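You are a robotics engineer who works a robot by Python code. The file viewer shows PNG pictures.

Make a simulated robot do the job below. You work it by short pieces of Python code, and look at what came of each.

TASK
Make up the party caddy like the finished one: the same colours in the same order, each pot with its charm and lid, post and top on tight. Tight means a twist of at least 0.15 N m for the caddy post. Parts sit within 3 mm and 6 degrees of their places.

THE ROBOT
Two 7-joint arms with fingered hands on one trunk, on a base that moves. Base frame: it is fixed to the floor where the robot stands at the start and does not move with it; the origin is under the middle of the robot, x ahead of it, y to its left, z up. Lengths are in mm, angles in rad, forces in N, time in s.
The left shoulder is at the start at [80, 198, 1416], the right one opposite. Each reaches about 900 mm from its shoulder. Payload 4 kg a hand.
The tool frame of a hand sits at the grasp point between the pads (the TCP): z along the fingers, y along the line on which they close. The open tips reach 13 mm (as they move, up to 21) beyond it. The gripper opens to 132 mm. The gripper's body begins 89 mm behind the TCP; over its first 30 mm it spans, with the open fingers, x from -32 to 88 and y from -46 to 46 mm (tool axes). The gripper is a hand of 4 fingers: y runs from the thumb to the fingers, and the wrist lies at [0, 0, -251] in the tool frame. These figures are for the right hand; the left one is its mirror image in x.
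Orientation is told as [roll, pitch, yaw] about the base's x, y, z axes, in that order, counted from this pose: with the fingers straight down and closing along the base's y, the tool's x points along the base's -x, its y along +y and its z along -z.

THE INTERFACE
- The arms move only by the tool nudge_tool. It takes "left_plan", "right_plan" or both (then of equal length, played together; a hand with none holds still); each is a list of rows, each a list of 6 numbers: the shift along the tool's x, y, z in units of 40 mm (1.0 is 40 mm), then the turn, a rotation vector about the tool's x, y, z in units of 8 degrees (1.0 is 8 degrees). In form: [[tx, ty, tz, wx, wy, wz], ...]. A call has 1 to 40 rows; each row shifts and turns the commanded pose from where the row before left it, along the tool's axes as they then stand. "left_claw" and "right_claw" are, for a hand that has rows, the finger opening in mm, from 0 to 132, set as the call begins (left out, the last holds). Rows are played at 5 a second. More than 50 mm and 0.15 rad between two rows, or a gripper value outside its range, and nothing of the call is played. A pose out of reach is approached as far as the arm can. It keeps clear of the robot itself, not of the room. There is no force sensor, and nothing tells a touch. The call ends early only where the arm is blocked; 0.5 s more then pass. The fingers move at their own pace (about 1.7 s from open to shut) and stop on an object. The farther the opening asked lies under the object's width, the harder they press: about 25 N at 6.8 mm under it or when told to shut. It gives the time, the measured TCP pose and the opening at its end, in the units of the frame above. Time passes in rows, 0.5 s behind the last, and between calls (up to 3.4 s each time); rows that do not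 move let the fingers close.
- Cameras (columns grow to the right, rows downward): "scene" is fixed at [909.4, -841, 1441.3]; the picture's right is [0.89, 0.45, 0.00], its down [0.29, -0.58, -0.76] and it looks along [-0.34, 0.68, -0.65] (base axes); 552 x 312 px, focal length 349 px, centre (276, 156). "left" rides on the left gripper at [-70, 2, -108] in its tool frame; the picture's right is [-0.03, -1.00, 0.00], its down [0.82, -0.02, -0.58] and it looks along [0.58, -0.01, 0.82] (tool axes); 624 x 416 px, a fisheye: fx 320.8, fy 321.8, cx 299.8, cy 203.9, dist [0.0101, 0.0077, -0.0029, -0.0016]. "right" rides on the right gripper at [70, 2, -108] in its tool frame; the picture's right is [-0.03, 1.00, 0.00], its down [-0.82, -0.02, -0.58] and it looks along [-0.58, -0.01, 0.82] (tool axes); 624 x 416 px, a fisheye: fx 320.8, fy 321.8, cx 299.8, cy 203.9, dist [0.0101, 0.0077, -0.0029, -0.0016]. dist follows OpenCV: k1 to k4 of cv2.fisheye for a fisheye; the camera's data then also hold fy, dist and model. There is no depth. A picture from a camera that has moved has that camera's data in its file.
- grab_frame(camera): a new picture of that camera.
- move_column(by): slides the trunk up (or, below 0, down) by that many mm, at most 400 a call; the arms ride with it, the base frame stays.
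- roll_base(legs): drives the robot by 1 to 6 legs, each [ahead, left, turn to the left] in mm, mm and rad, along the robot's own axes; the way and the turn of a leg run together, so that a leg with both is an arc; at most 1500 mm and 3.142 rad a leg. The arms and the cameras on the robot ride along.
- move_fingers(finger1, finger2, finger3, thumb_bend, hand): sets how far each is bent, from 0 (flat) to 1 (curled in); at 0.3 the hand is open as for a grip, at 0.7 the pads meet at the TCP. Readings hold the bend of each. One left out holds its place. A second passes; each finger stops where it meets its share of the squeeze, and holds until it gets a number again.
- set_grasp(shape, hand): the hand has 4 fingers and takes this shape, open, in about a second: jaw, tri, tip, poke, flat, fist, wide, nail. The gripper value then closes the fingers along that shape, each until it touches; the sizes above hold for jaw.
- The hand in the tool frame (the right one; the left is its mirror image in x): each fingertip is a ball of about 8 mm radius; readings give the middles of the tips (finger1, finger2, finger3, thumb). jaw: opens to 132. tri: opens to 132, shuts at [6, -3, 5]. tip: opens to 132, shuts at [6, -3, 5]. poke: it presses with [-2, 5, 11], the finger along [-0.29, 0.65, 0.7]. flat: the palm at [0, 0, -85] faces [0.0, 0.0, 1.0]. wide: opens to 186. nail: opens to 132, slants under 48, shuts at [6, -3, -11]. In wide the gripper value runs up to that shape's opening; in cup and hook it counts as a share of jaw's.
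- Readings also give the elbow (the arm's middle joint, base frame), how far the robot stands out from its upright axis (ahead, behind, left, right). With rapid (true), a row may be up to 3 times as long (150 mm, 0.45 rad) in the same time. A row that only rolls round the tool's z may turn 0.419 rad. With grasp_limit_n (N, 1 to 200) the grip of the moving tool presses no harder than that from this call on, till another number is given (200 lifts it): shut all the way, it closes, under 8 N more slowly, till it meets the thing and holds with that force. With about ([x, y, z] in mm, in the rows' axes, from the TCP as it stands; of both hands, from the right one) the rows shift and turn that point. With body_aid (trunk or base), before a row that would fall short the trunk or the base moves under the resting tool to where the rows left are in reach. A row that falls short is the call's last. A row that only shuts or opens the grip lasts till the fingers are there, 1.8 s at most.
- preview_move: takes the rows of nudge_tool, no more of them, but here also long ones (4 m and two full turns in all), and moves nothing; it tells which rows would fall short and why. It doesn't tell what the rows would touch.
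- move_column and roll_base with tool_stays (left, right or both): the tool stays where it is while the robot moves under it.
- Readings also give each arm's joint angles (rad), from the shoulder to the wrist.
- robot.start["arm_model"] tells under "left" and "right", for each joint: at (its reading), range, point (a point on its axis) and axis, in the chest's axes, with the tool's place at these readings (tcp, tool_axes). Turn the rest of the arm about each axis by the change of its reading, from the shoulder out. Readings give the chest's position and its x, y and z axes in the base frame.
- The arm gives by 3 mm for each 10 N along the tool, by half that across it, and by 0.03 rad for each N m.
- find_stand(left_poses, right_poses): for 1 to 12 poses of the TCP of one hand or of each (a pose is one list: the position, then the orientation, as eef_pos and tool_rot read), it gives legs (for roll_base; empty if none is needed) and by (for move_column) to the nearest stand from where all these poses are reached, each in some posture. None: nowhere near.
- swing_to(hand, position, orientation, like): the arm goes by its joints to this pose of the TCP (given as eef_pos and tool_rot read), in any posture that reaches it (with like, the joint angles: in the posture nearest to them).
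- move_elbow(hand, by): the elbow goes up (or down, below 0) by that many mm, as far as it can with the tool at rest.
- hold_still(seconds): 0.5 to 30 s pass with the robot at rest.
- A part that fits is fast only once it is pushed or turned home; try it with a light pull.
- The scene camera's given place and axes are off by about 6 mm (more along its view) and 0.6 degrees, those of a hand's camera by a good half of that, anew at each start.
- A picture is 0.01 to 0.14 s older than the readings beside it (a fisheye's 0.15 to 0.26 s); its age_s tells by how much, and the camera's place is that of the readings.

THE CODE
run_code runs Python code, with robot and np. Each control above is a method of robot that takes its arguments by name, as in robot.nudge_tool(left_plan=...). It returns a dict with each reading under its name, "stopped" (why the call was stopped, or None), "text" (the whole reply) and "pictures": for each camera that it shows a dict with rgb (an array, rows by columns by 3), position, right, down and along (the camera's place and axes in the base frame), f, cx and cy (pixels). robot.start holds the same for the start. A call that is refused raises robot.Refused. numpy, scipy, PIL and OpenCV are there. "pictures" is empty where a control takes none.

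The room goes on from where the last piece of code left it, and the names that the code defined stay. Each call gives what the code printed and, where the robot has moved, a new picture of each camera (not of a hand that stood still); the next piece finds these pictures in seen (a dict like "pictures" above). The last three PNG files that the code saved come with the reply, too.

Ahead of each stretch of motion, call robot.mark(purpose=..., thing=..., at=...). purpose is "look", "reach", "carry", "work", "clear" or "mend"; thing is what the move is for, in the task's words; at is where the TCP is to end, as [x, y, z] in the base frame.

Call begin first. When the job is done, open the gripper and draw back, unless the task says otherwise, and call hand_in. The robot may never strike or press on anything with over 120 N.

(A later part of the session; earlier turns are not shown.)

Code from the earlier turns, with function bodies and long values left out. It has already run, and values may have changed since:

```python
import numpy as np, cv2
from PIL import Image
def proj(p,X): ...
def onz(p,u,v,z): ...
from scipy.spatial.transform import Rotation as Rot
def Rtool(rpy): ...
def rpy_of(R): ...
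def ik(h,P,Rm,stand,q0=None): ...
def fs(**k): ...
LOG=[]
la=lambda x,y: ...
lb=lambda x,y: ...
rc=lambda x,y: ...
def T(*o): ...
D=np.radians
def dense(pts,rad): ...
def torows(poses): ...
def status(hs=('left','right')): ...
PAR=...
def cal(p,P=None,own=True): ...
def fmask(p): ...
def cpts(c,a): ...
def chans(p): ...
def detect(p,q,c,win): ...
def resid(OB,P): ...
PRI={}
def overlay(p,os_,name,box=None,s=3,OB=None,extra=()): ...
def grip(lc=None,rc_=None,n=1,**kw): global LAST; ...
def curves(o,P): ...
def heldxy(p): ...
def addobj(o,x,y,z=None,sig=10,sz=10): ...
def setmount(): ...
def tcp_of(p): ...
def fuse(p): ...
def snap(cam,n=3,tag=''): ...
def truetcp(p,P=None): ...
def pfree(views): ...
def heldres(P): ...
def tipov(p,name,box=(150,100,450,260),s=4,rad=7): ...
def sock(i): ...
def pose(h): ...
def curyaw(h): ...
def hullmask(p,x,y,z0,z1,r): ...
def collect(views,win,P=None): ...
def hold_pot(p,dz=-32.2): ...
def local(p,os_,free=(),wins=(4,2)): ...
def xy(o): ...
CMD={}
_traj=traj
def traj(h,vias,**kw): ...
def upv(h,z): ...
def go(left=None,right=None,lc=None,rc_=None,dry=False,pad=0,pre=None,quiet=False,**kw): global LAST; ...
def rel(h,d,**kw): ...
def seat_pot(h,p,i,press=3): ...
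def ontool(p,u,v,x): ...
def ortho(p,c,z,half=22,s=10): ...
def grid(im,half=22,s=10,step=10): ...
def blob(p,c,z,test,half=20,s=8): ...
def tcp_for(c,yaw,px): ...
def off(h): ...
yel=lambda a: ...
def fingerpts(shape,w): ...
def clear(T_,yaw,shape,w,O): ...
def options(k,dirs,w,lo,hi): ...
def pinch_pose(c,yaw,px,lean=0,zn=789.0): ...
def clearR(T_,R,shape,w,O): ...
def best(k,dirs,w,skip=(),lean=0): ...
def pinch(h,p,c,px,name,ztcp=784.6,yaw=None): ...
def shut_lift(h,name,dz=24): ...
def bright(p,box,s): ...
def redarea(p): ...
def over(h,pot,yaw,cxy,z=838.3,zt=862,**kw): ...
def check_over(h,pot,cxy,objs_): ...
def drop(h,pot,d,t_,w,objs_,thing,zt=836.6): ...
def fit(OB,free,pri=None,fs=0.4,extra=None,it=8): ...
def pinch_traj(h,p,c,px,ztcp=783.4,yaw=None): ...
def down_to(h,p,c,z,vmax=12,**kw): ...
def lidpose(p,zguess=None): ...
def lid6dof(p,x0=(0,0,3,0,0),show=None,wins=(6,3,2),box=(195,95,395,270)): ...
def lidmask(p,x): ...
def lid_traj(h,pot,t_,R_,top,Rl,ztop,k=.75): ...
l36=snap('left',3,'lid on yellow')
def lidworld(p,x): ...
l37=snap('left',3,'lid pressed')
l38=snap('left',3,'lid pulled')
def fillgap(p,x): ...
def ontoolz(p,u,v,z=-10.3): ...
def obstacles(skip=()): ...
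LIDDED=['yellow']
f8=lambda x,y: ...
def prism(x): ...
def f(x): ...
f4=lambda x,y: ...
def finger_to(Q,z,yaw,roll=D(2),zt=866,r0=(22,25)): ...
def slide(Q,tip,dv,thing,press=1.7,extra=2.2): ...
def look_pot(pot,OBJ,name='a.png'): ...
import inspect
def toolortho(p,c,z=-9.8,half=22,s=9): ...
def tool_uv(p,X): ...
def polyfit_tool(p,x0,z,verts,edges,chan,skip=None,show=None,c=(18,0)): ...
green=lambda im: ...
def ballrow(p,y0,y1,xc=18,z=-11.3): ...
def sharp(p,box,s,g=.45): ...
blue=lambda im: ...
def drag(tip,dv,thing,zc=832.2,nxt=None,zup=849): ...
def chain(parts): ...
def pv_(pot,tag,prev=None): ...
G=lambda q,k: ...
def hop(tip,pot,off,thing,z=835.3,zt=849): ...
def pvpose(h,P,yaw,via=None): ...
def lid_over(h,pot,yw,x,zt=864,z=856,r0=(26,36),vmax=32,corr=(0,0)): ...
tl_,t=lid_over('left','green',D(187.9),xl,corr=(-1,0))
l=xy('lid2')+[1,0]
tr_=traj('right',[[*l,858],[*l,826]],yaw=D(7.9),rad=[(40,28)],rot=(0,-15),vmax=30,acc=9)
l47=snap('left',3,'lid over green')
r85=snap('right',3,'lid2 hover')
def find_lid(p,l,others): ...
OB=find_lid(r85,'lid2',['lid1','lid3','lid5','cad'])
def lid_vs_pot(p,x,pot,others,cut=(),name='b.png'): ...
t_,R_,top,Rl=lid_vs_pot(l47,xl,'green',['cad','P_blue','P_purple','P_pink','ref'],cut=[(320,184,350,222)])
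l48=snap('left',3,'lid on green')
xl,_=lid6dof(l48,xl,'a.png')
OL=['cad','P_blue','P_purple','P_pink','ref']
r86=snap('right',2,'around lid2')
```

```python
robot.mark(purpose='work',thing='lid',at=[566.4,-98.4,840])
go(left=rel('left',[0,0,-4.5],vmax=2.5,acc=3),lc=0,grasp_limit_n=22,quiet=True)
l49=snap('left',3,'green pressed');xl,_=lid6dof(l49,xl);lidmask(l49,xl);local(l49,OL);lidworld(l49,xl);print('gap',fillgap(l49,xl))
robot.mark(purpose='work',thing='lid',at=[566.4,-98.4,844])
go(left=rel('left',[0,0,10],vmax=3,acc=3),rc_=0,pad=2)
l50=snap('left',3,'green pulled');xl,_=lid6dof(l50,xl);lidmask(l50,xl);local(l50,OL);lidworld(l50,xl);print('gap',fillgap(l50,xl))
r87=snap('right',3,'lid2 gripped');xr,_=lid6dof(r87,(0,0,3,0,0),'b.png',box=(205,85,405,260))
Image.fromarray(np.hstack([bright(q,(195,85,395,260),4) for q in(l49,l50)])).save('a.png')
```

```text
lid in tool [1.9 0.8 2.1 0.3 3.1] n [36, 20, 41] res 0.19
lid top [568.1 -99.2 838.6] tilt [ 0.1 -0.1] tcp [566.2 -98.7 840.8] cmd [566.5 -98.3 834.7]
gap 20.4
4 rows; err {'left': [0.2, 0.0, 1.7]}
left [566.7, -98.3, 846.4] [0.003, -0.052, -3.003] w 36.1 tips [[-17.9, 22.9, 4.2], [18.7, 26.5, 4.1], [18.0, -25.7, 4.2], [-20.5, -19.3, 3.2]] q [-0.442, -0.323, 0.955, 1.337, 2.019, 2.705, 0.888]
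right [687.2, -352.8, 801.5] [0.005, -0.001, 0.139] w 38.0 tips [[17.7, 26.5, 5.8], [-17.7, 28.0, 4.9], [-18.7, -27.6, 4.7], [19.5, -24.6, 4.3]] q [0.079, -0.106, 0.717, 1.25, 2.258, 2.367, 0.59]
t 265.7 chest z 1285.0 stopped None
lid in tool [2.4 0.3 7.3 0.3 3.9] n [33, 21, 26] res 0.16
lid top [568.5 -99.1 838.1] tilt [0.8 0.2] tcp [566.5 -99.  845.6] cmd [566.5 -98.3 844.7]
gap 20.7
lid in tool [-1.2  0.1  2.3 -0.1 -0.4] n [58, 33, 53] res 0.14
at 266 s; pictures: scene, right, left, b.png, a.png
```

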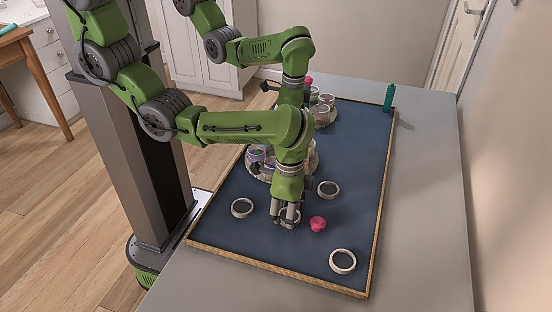

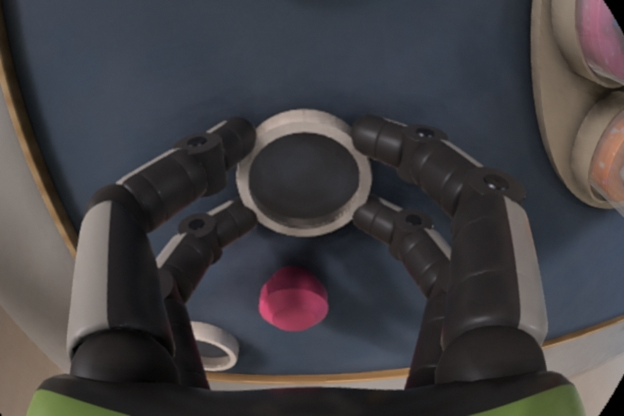

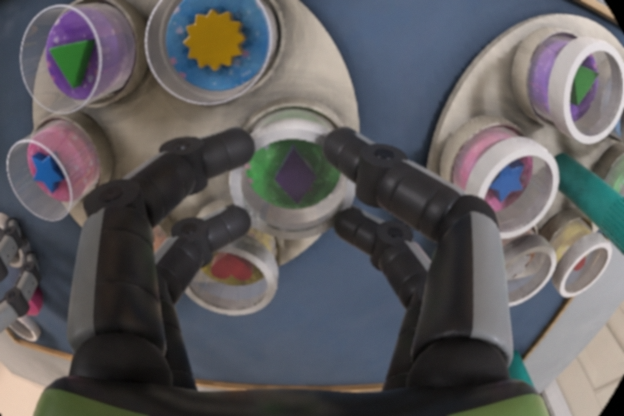

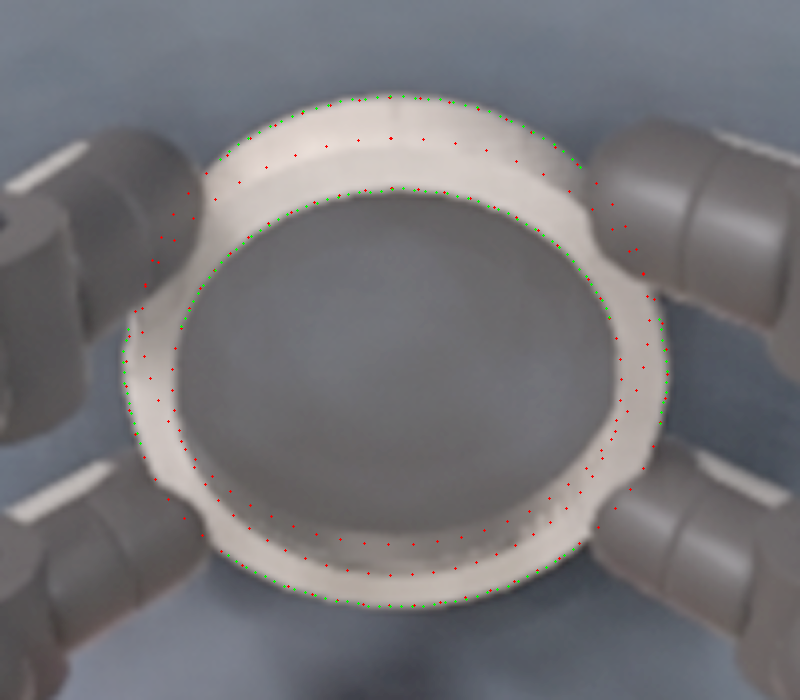

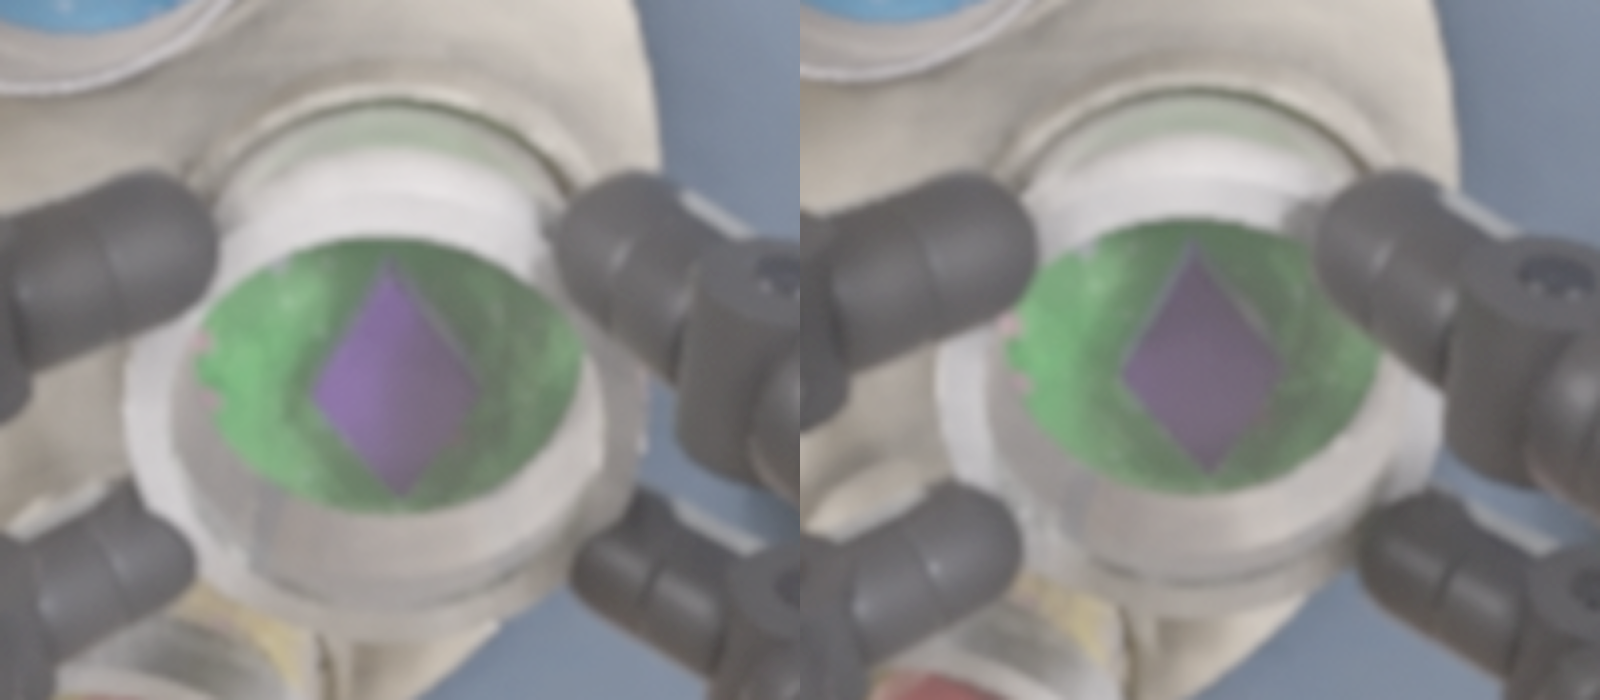

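```python
LIDDED.append('green');POST=np.array([786.8,215.3])
robot.mark(purpose='clear',thing='lid',at=[566,-98,846])
grip(lc=56,n=1)
tl_=traj('left',[upv('left',885),[*POST,925],[*POST,912]],yaw=D(235),tilt=(0,0),rad=[(25,45),(40,12)],rot=(25,-20),vmax=40,acc=11)
def lid_over(h,pot,yw,x,zt=864,z=856,r0=(26,36),vmax=28,corr=(0,0)):
    t=xy('P_'+pot)-(Rtool([0,0,yw])@x[:3])[:2]+np.array(corr)
    return traj(h,[upv(h,zt),[*t,zt],[*t,z]],yaw=yw,rad=[r0,(30,zt-z-.5)],rot=(25,-20),vmax=vmax,acc=7,vstart=(8,6)),t
tr_,t=lid_over('right','pink',D(7.9),xr,corr=(1,0),r0=(22,30))
print(tl_[0],tr_[0])
robot.mark(purpose='carry',thing='lid',at=[*t,840])
go(tl_+('early',),tr_,pre={'right':1})
r88=snap('right',3,'lid over pink');xr,_=lid6dof(r88,xr,'a.png',box=(205,85,405,260))
OR=['cad','P_purple','P_blue','P_orange','lid1']
t_,R_,top,Rl=lid_vs_pot(r88,xr,'pink',OR)
l51=snap('left',4,'post hover');Image.fromarray(bright(l51,(170,60,430,280),4)).save('c.png')
```

```text
left [567.0, -98.7, 845.0] [0.005, -0.055, -3.004] w 56.9 tips [[-17.6, 36.9, 5.3], [17.9, 37.7, 4.8], [17.9, -36.2, 5.3], [-19.1, -36.7, 4.1]] q [-0.442, -0.321, 0.946, 1.342, 2.025, 2.7, 0.892]
t 267.2 chest z 1285.0 stopped None
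13.689383230512002 11.489845572184665
14 rows; err {'left': [-0.7, -0.6, -0.4], 'right': [0.0, -0.3, 0.7]}
left [786.1, 214.7, 911.6] [0.002, 0.001, -2.186] w 56.4 tips [[-17.6, 36.9, 5.3], [17.9, 37.7, 4.8], [17.9, -36.2, 5.3], [-18.2, -35.6, 4.9]] q [0.211, 0.806, 0.253, 0.791, 2.274, 2.339, 1.326]
right [587.2, -239.1, 856.7] [0.005, 0.001, 0.139] w 0.0 tips [[18.4, 5.0, 6.4], [-18.1, 6.0, 4.4], [-18.1, -4.9, 4.9], [17.4, -5.4, 4.9]] q [-0.281, -0.422, 0.958, 1.506, 1.923, 2.782, 0.616]
t 271.2 chest z 1280.8 stopped None
lid in tool [-0.8 -1.2  6.8 -0.6 -8.4] n [4, 22] res 0.14
pot [ 586.9 -238.3] lid top [ 588.  -238.3  849. ] bottom [ 589.7 -237.9  837.5] tilt deg [8.2 2. ] n [('P_pink', 9), ('P_pink', 18)] tcp [ 587.1 -237.3  855.8] [0.005 0.    0.139]
at 271 s; pictures: scene, right, left, a.png, b.png, c.png
```

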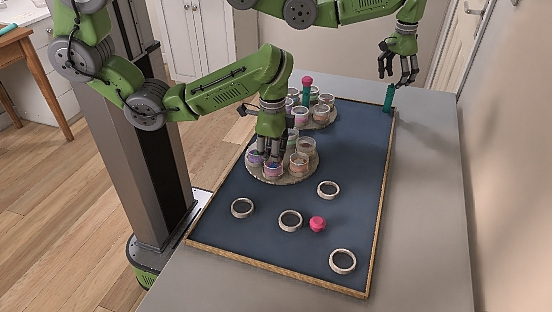

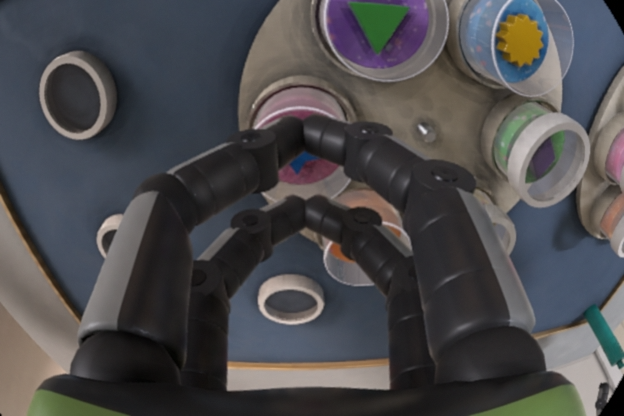

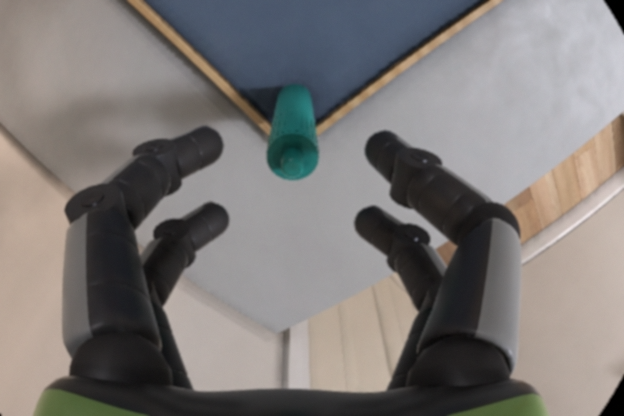

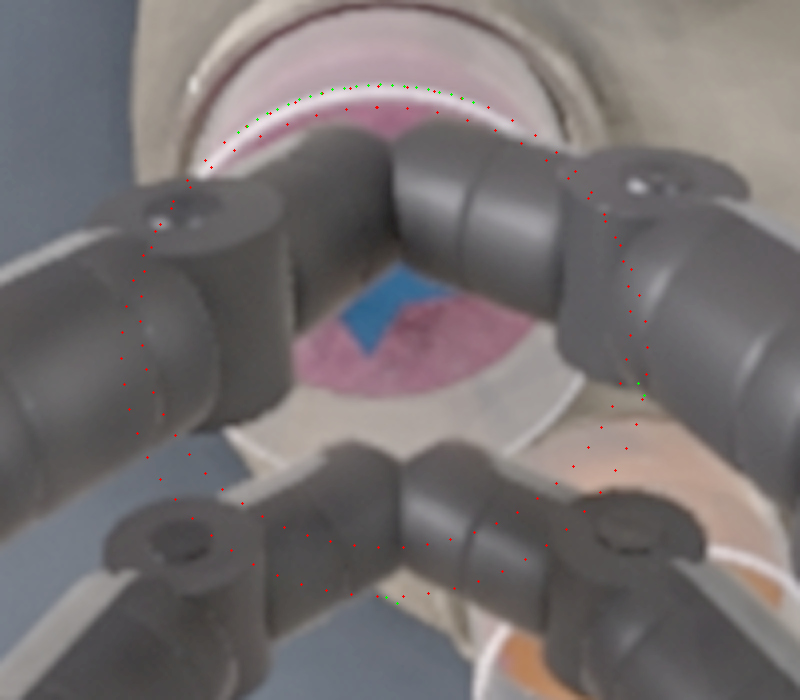

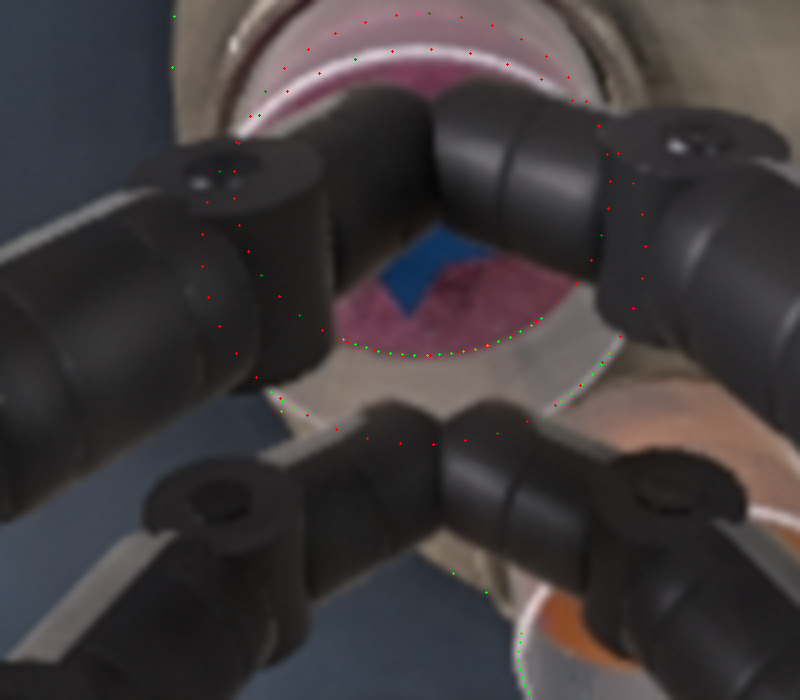

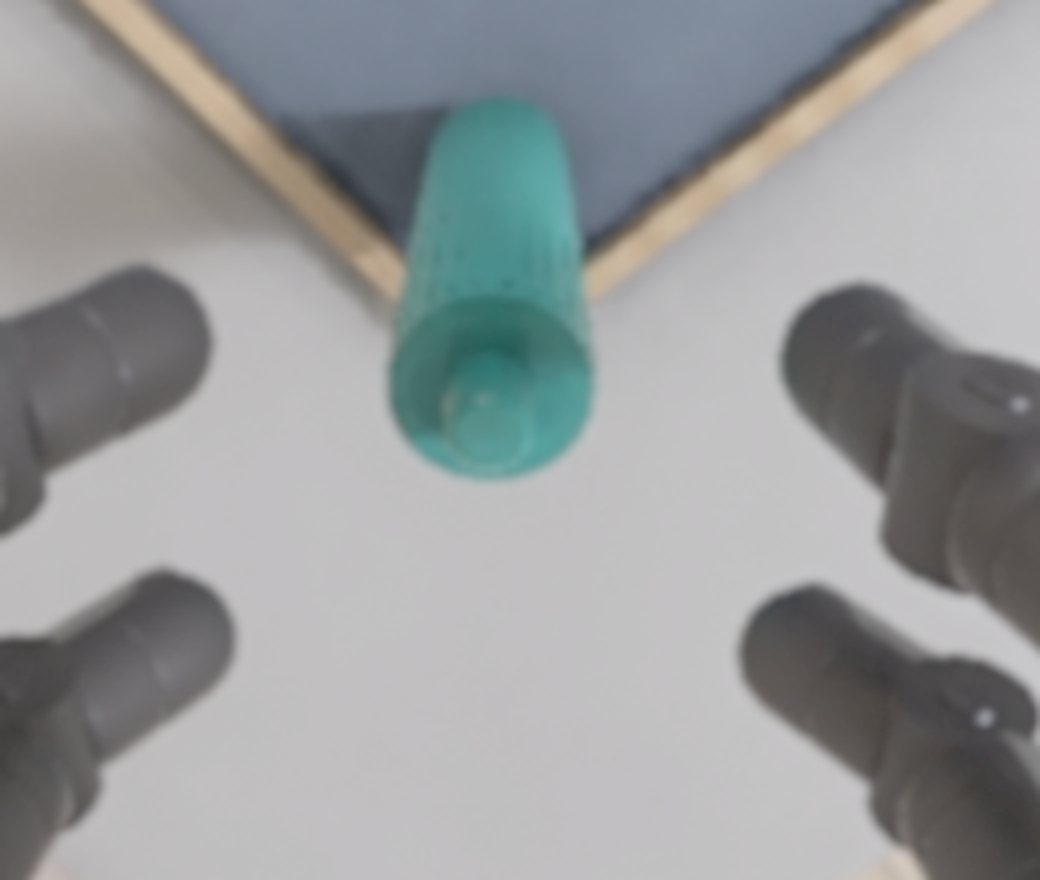

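```python
PAR['P_pink.x'],PAR['P_pink.y']=587.3,-238.5
PRI['lid2.x']=(PAR['lid2.x'],8);PRI['lid2.y']=(PAR['lid2.y'],8);r88.pop('_hm',None)
OB=local(r88,['lid2','lid1','lid3','cad','P_purple','P_blue'],['lid2.x','lid2.y'],wins=(8,4,2));print(xy('lid2'),xy('lid1'))
overlay(r88,['lid1','lid2','lid3'],'a.png',(0,30,350,340),3,OB)
for q in(l36,l37,l38):
    x,_=lid6dof(q,(5,5,.5,0,-2));print(fillgap(q,x))
q=cal(l51);teal=lambda im:im[...,1]-im[...,0]
def circ(p,c,R,z,n=60): a=np.linspace(0,2*np.pi,n,endpoint=False);return proj(cal(p),np.c_[c[0]+R*np.cos(a),c[1]+R*np.sin(a),np.full(n,z)])
Image.fromarray(sharp(l51,(255,75,335,190),9,g=.8)).save('b.png')
for u,v,z in((292.5,84.3,787.4),(292.5,179.3,878),(292.5,134,878),(267.2,154,878),(318.3,156,878)): print(u,v,np.round(onz(q,u,v,z),1))
```

```text
[ 687.55700307 -353.25855332] [ 573.81581275 -378.05722618]
lid in tool [ 5.4  5.   0.8 -1.  -2.5] n [54, 21, 51] res 0.15
20.8
lid in tool [ 5.7  5.2 -0.4 -1.  -2.9] n [47, 17, 51] res 0.12
20.8
lid in tool [ 5.7  5.   0.8 -0.8 -2.8] n [49, 19, 42] res 0.11
20.9
292.5 84.3 [780.2 201.8 787.4]
292.5 179.3 [794.1 225.1 878. ]
292.5 134 [780.1 204.4 878. ]
267.2 154 [796.4 206.2 878. ]
318.3 156 [776.1 221.1 878. ]
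at 271 s; pictures: a.png, b.png
```

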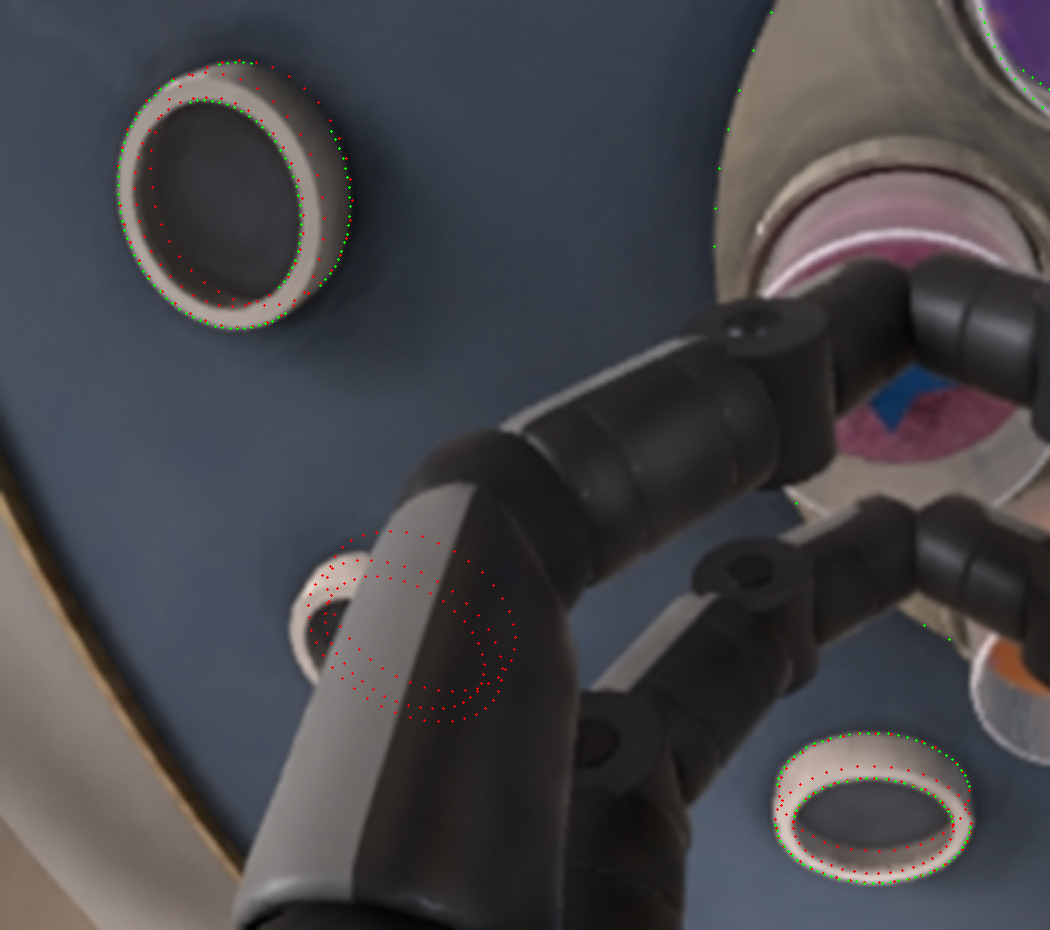

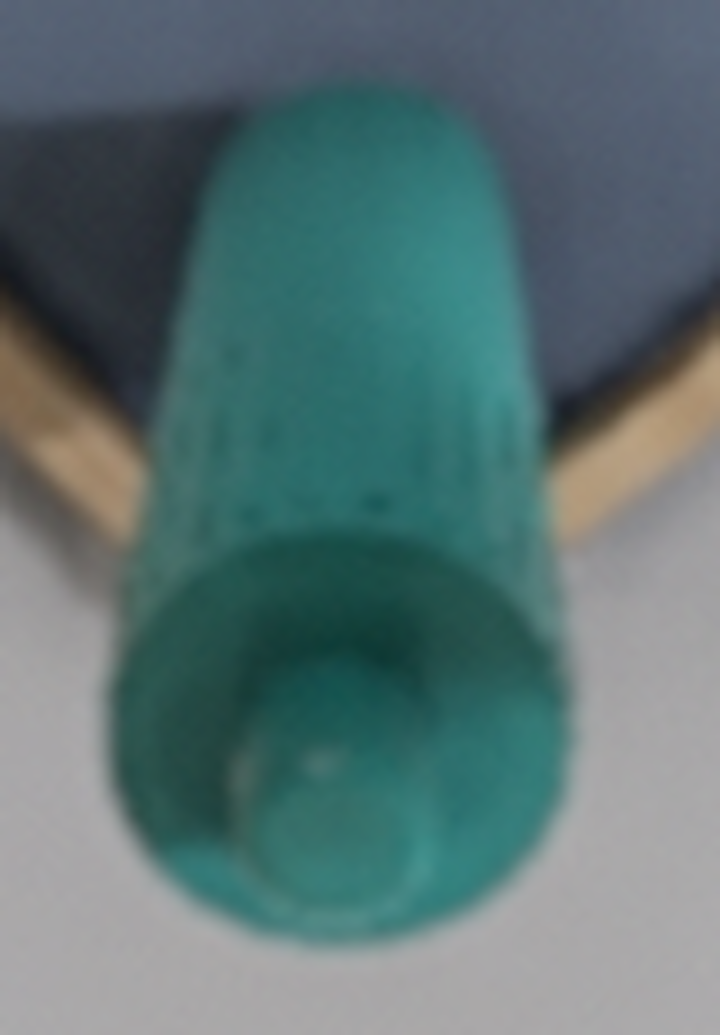

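```python
src=inspect.getsource(_traj).replace('def traj(','def _traj(').replace('tilt=(0,0)):','tilt=(0,0),vz=None):').replace("v=np.r_[v[0],","v=np.minimum(v,vz*ds/np.maximum(np.abs(np.diff(X[:,2])),1e-9)) if vz else v;v=np.r_[v[0],")
exec(src,globals())
l=xy('lid2')+[2,-5]
robot.mark(purpose='mend',thing='lid',at=[*l,802])
go(right=traj('right',[[*l,858],[*l,824]],yaw=D(7.9),rad=[(50,30)],vmax=38,acc=11),rc_=62,grasp_limit_n=12)
r89=snap('right',3,'lid2 hover 2');PAR['lid2.x'],PAR['lid2.y']=l
PRI['lid2.x']=(l[0],8);PRI['lid2.y']=(l[1],8)
OB=local(r89,['lid2','lid1','lid3','lid5','cad'],['lid2.x','lid2.y'],wins=(10,5,2));print(xy('lid2'),np.round(truetcp(r89)[0],1));overlay(r89,['lid2'],'a.png',(200,70,400,240),4,OB)
```

```text
8 rows; err {'right': [1.4, -2.1, -0.2]}
right [691.0, -360.4, 823.8] [0.005, 0.001, 0.139] w 61.9 tips [[18.0, 38.9, 4.6], [-17.4, 39.4, 5.0], [-18.0, -39.2, 5.5], [18.1, -39.6, 4.0]] q [0.094, -0.161, 0.878, 1.166, 2.231, 2.407, 0.545]
t 273.2 chest z 1285.0 stopped None
[ 696.44324693 -362.55317188] [ 689.5 -359.7  823.9]
at 273 s; pictures: scene, right, a.png
```

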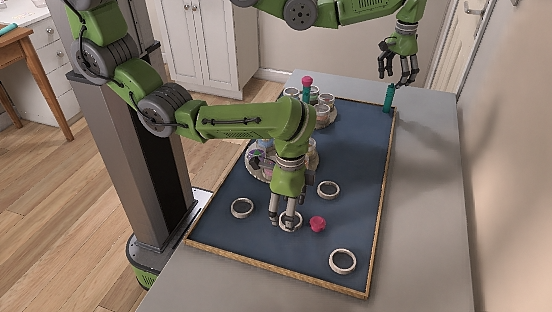

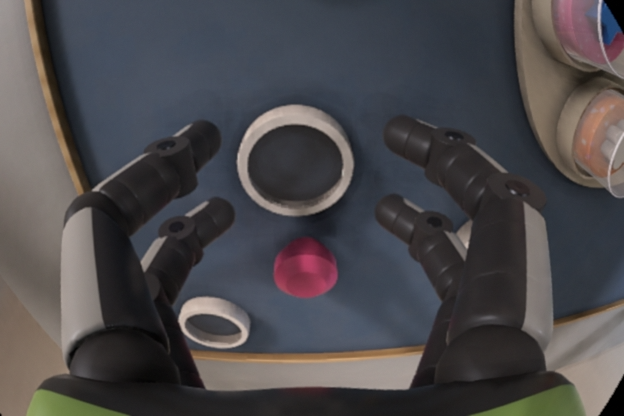

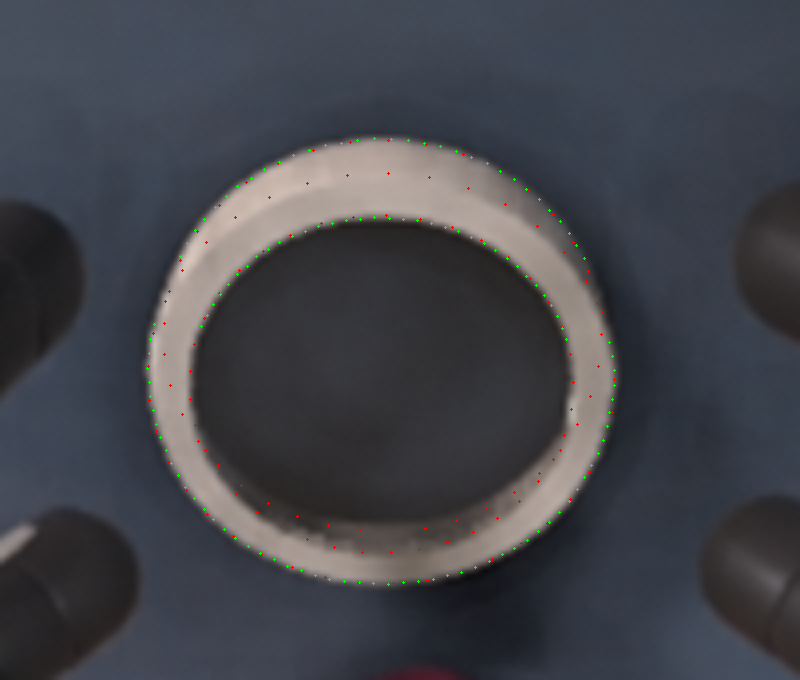

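```python
BOX=(205,85,405,260)
def take_lid(p,l,zt=800.3,F=9,purpose='reach',lift=22):
    robot.mark(purpose=purpose,thing='lid',at=[*xy(l),802])
    go(right=down_to('right',p,xy(l),zt,vmax=9),quiet=True)
    grip(rc_=0,n=2,grasp_limit_n=F)
    a=snap('right',2,l+' gripped');x,_=lid6dof(a,(0,0,2.5,0,0),box=BOX)
    robot.mark(purpose='carry',thing='lid',at=[*xy(l),802+lift])
    go(right=rel('right',[0,0,lift+2],vmax=7,acc=3))
    b=snap('right',3,l+' lifted');x,_=lid6dof(b,x,'a.png',box=BOX);return b,x
r90,xr=take_lid(r89,'lid2',purpose='mend')
```

```text
right shift [  6.9  -2.8 -23.6]
right [697.8, -359.6, 801.2] [0.007, -0.002, 0.138] w 41.2 tips [[18.6, 28.0, 3.9], [-18.0, 29.7, 5.3], [-18.5, -28.9, 4.3], [18.8, -26.1, 4.9]] q [0.099, -0.11, 0.787, 1.155, 2.302, 2.309, 0.609]
t 276.0 chest z 1285.0 stopped None
lid in tool [-0.6  2.   2.4  0.3  0.3] n [63, 36, 52] res 0.14
5 rows; err {'right': [0.7, 0.4, 0.1]}
right [697.2, -360.7, 824.5] [0.004, 0.002, 0.139] w 39.0 tips [[18.7, 27.6, 5.3], [-18.3, 29.0, 5.1], [-18.5, -28.9, 4.3], [18.8, -26.1, 4.9]] q [0.099, -0.129, 0.86, 1.148, 2.234, 2.403, 0.545]
t 277.5 chest z 1284.5 stopped None
lid in tool [-1.2  0.8  2.4 -0.2  0.9] n [61, 35, 52] res 0.12
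at 278 s; pictures: scene, right, a.png
```

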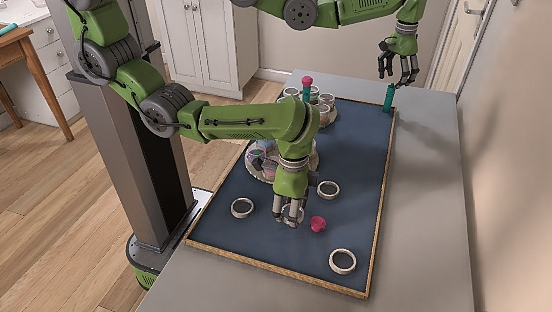

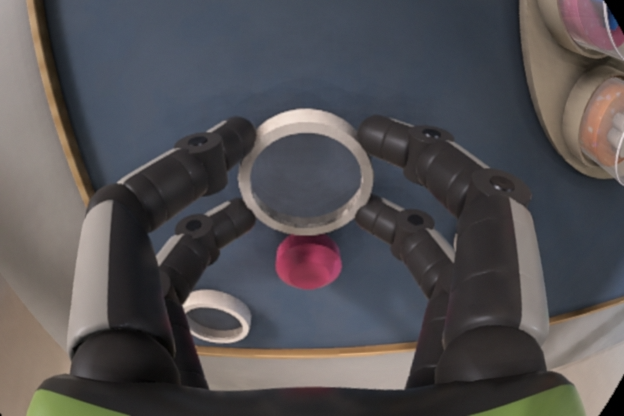

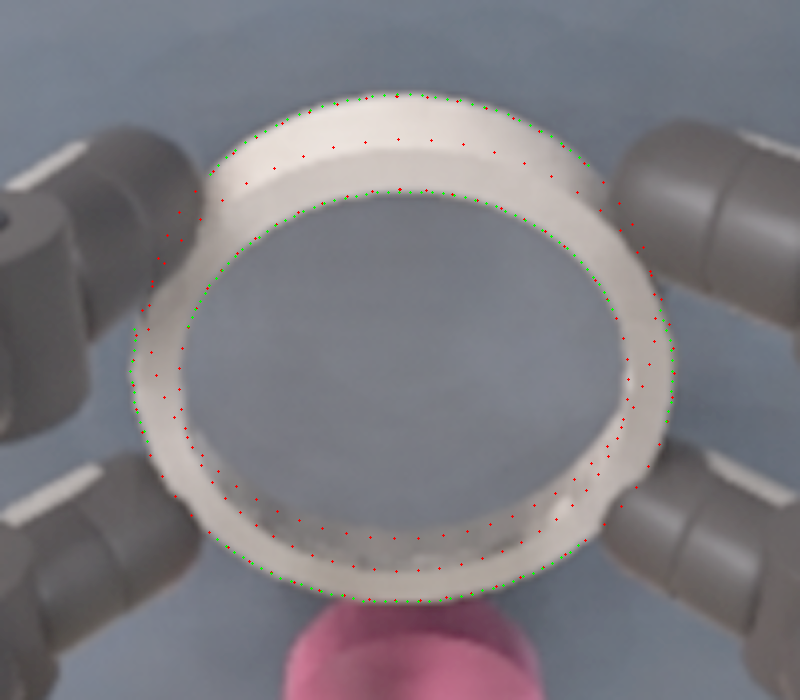

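```python
def lid_over(h,pot,yw,x,z=856,corr=(1,0),vmax=26,Rc=152,via=None):
    t=xy('P_'+pot)-(Rtool([0,0,yw])@x[:3])[:2]+np.array(corr);P0=CMD[h][0][:2];E=t if via is None else np.array(via,float)
    u=[s for s in np.linspace(0,1,200) if np.linalg.norm(P0+s*(E-P0)-xy('cad'))<Rc];m=P0+(u[0] if u else 1)*(E-P0)
    vias=[[*m,z+2]]+([[*via,z+2]] if via is not None and np.linalg.norm(m-E)>5 else [])+[[*t,z]]
    robot.mark(purpose='carry',thing='lid',at=[*t,840])
    return traj(h,vias,yaw=yw,rad=10,rot=(5,-20),vmax=vmax,acc=7,vz=8)
go(right=lid_over('right','pink',D(7.9),xr))
r91=snap('right',3,'lid over pink 2');xr,_=lid6dof(r91,xr,'a.png',box=BOX)
t_,R_,top,Rl=lid_vs_pot(r91,xr,'pink',OR)
```

```text
11 rows; err {'right': [0.3, -1.4, -0.6]}
right [587.5, -240.9, 855.4] [0.002, 0.002, 0.139] w 38.8 tips [[18.2, 28.1, 3.0], [-18.3, 29.0, 5.1], [-18.5, -28.9, 4.3], [18.8, -26.1, 4.9]] q [-0.276, -0.513, 1.114, 1.393, 2.047, 2.639, 0.735]
t 280.1 chest z 1281.5 stopped None
lid in tool [-1.3  0.8  2.3 -0.5  1.5] n [44, 16, 36] res 0.15
pot [ 587.  -238.3] lid top [ 588.4 -239.9  854. ] bottom [ 588.1 -239.8  842.4] tilt deg [-1.6  0.5] n [('P_pink', 39), ('P_pink', 35)] tcp [ 587.2 -240.9  856.3] [0.003 0.    0.139]
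at 280 s; pictures: scene, right, a.png, b.png
```

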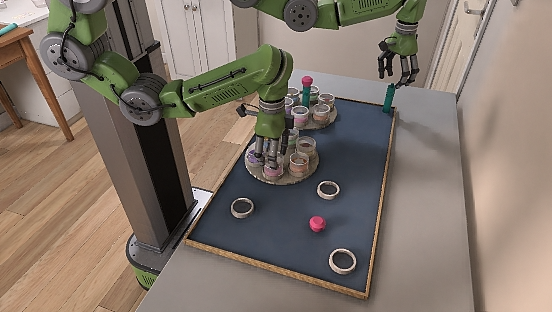

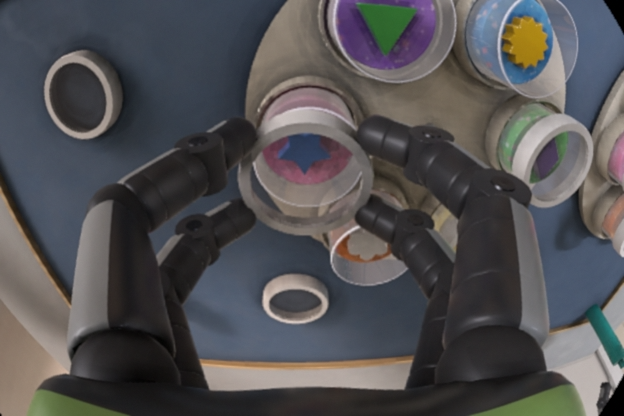

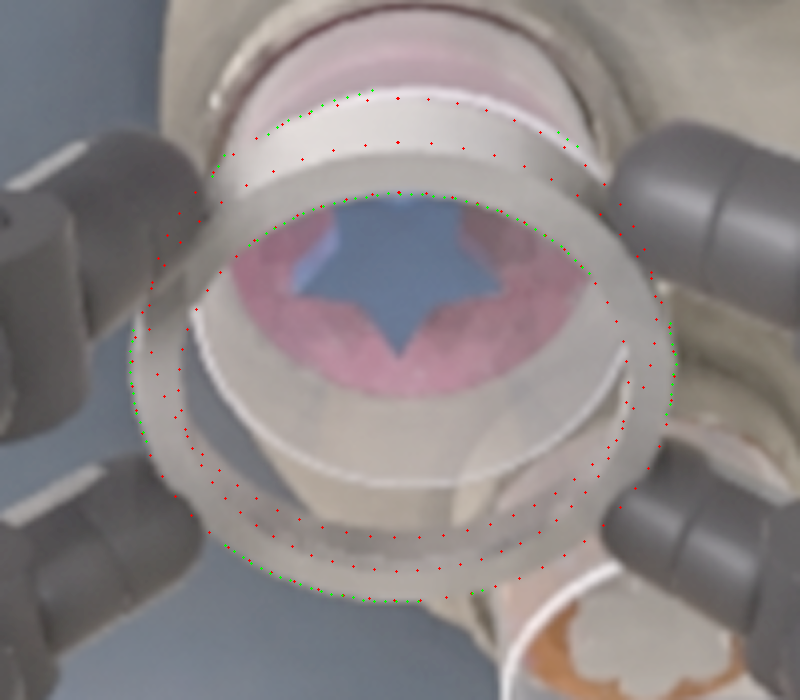

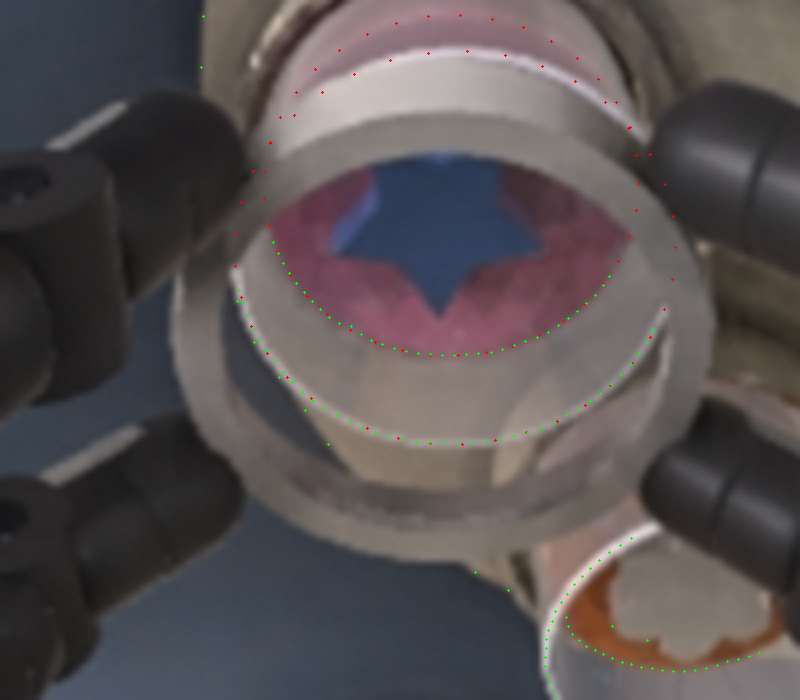

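```python
def set_lid(pot,t_,R_,top,Rl,x,others,ztop=836.2):
    robot.mark(purpose='work',thing='lid',at=[*(xy('P_'+pot)+(t_-top)[:2]),840])
    go(right=lid_traj('right',pot,t_,R_,top,Rl,ztop),quiet=True)
    return lid_state('lid on '+pot,x,others,'a.png')
def lid_state(tag,x,others,show=None):
    p=snap('right',3,tag);x,_=lid6dof(p,x,show,box=BOX);lidmask(p,x);local(p,others);top=lidworld(p,x);print('gap',fillgap(p,x),'tips',p['r']['right_fingertips']);return p,x,top
r92,xr,top=set_lid('pink',t_,R_,top,Rl,xr,OR)
```

```text
shift [ -1.5   1.6 -17.8] tilt [-0.009 -0.02   0.138]
lid in tool [-2.   1.8 -0.1  7.2 -0.5] n [42, 21, 44] res 0.2
lid top [ 586.8 -235.3  844.1] tilt [ 2.7 -7.5] tcp [ 585.1 -237.4  844. ] cmd [ 585.8 -237.9  838.2]
Traceback (most recent call last):
  File "code166", line 4, in set_lid
    return lid_state('lid on '+pot,x,others,'a.png')
  File "code166", line 6, in lid_state
    p=snap('right',3,tag);x,_=lid6dof(p,x,show,box=BOX);lidmask(p,x);local(p,others);top=lidworld(p,x);print('gap',fillgap(p,x),'tips',p['r']['right_fingertips']);return p,x,top
                                                                                                                   ~~~~~~~^^^^^
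  File "code70", line 6, in fillgap
    for w in(5,2): OB=[b for b in collect([(p,[o])],w) if b[2]==1];fit(OB,[o+'.z'])
                                                                   ~~~^^^^^^^^^^^^^
  File "code54", line 18, in fit
    E=resid(OB,PAR);e=np.concatenate(E);ex=np.array(extra(PAR)) if extra else np.zeros(0)
                      ~~~~~~~~~~~~~~^^^
ValueError: need at least one array to concatenate
at 282 s; pictures: scene, right, a.png
```

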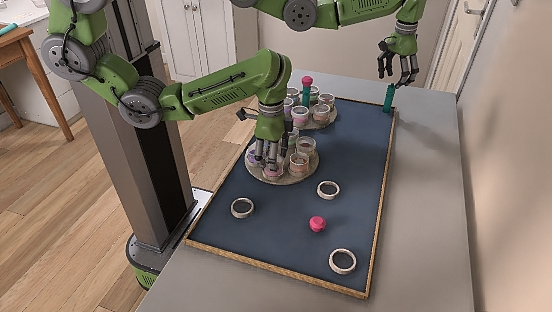

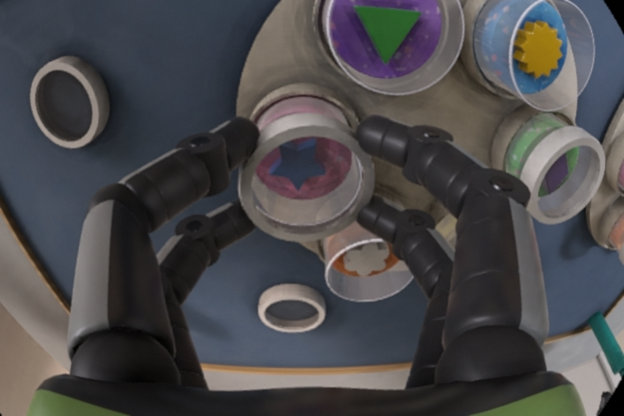

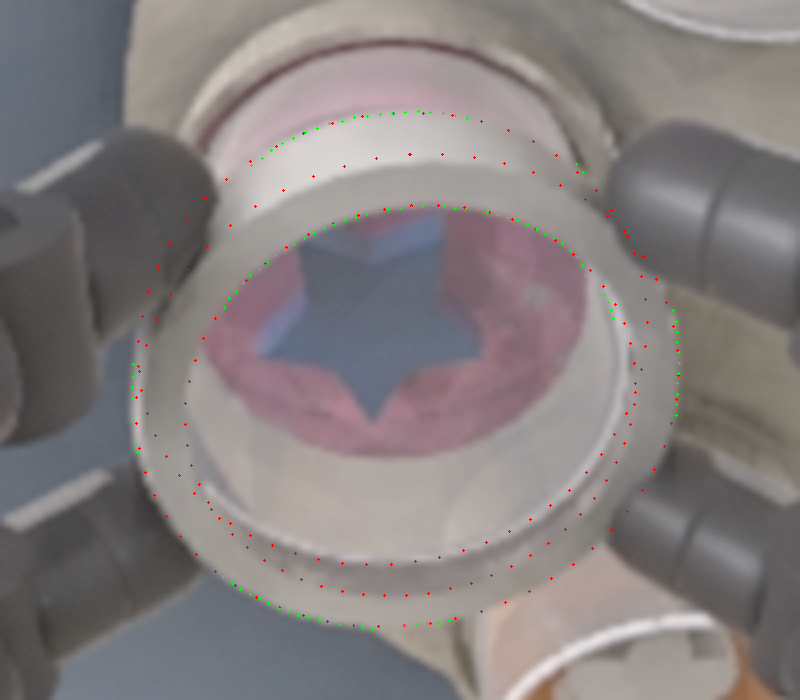

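```python
r92=LOG[-1];print(r92['tag']);xr,_=lid6dof(r92,(-2,1.8,0,7,-.5),box=BOX)
t_,R_=truetcp(r92);Rl=R_@Rot.from_rotvec([D(xr[3]),D(xr[4]),0]).as_matrix()
dR=Rot.from_rotvec(np.cross(Rl[:,2],[0,0,-1])*.9).as_matrix();Rn=dR@Rtool(CMD['right'][1]);e=rpy_of(Rn)
T_=np.r_[xy('P_pink'),850.0]-Rn@xr[:3]+[.3,.3,0];print(T_,e)
robot.mark(purpose='mend',thing='lid',at=[float(x) for x in T_])
P0=CMD['right'][0]
go(right=traj('right',[[P0[0],P0[1],845],T_],yaw=e[2],tilt=e[:2],rad=1,rot=(6.5,0),vmax=4,acc=3))
r93=snap('right',3,'lid relevelled');xr,_=lid6dof(r93,xr,'a.png',box=BOX)
t_,R_,top,Rl=lid_vs_pot(r93,xr,'pink',OR)
```

```text
lid on pink
lid in tool [-1.9  1.8 -0.1  7.2 -0.5] n [42, 21, 44] res 0.19
[ 585.60786513 -240.1046432   849.70407978] [0.11328978 0.00575049 0.13707497]
4 rows; err {'right': [-0.2, 0.6, 0.7]}
right [585.4, -239.5, 850.4] [0.114, 0.005, 0.147] w 37.2 tips [[17.8, 28.1, 5.3], [-17.9, 29.5, 5.3], [-18.4, -28.5, 3.7], [18.9, -25.6, 5.6]] q [-0.197, -0.501, 1.037, 1.461, 2.196, 2.606, 0.726]
t 282.9 chest z 1281.6 stopped None
lid in tool [-1.8  1.1  1.2  4.8 -0.7] n [40, 24, 37] res 0.16
pot [ 587.2 -238. ] lid top [ 587.1 -238.1  849.3] bottom [ 587.2 -237.8  837.8] tilt deg [0.2 1.7] n [('P_pink', 36), ('P_pink', 26)] tcp [ 585.5 -239.6  850.4] [0.113 0.003 0.143]
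at 283 s; pictures: scene, right, a.png, b.png
```

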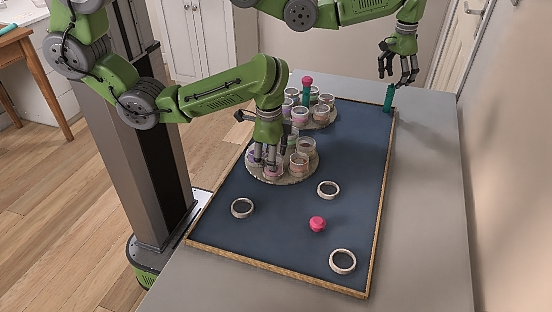

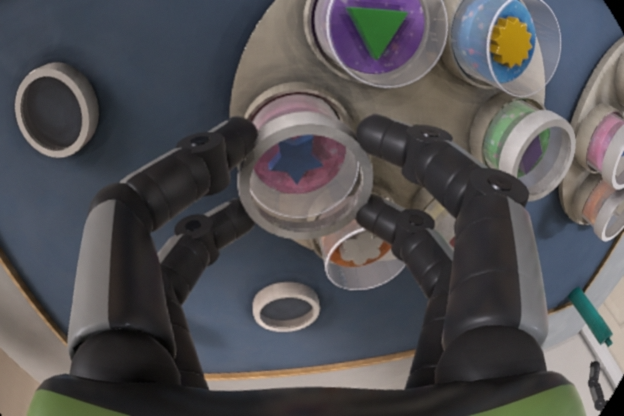

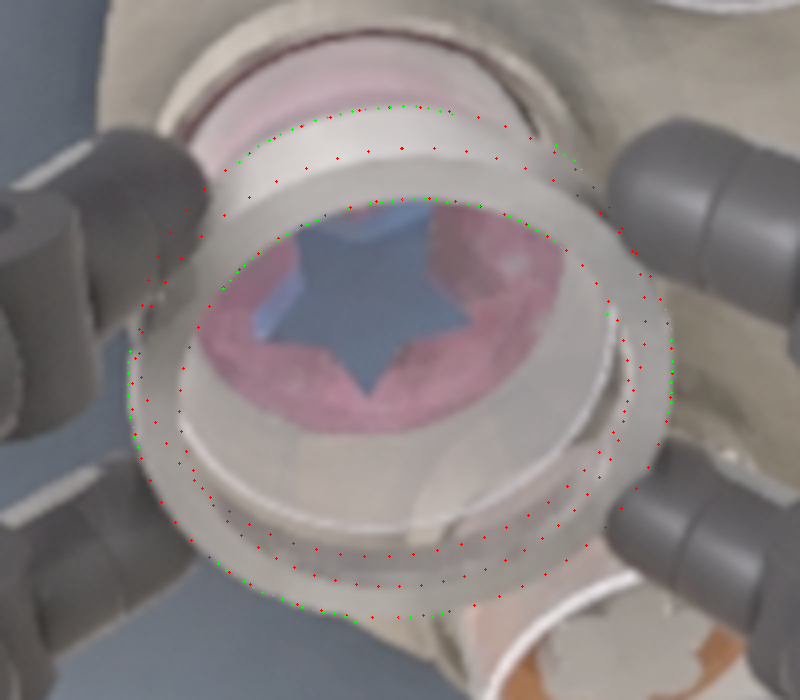

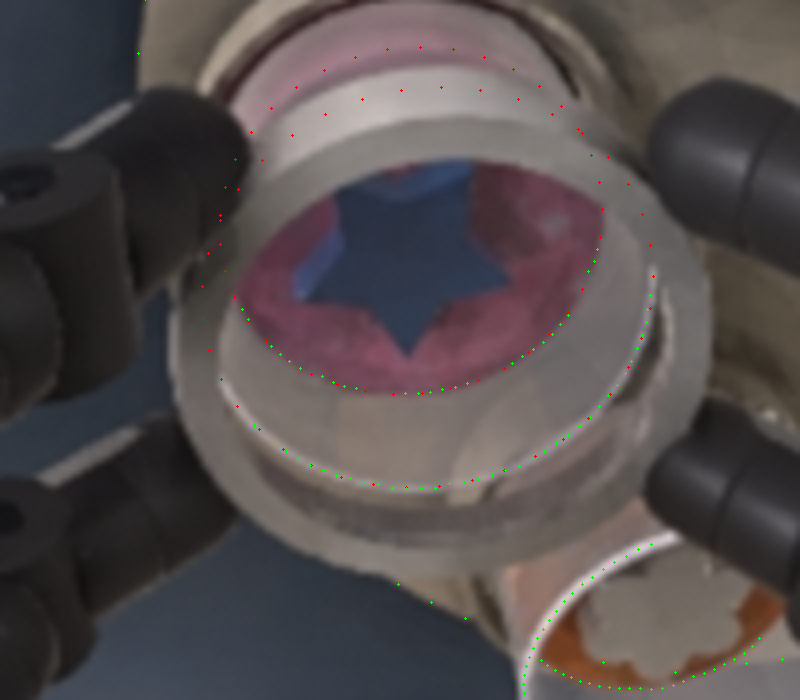

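```python
robot.mark(purpose='work',thing='lid',at=[585.5,-239.6,839.5])
go(right=rel('right',[0,-.1,-13],vmax=3.5,acc=3),quiet=True)
def lid_state(tag,x,others,show=None):
    p=snap('right',3,tag);x,_=lid6dof(p,x,show,box=BOX);lidmask(p,x);local(p,others);top=lidworld(p,x)
    try: g_=fillgap(p,x)
    except Exception: g_=None
    print('gap',g_,'tips',p['r']['right_fingertips']);return p,x,top
r94,xr,top=lid_state('lid on pink 2',xr,OR,'a.png')
```

```text
lid in tool [-2.   1.4  0.   5.5 -0.6] n [41, 20, 44] res 0.22
lid top [ 586.1 -238.7  839.2] tilt [0.3 0.9] tcp [ 584.3 -240.4  839.1] cmd [ 585.6 -240.2  836.7]
gap 20.8 tips [[17.8, 28.1, 5.3], [-18.4, 29.4, 4.4], [-18.4, -28.7, 2.4], [19.5, -23.5, 5.9]]
at 284 s; pictures: scene, right, a.png
```

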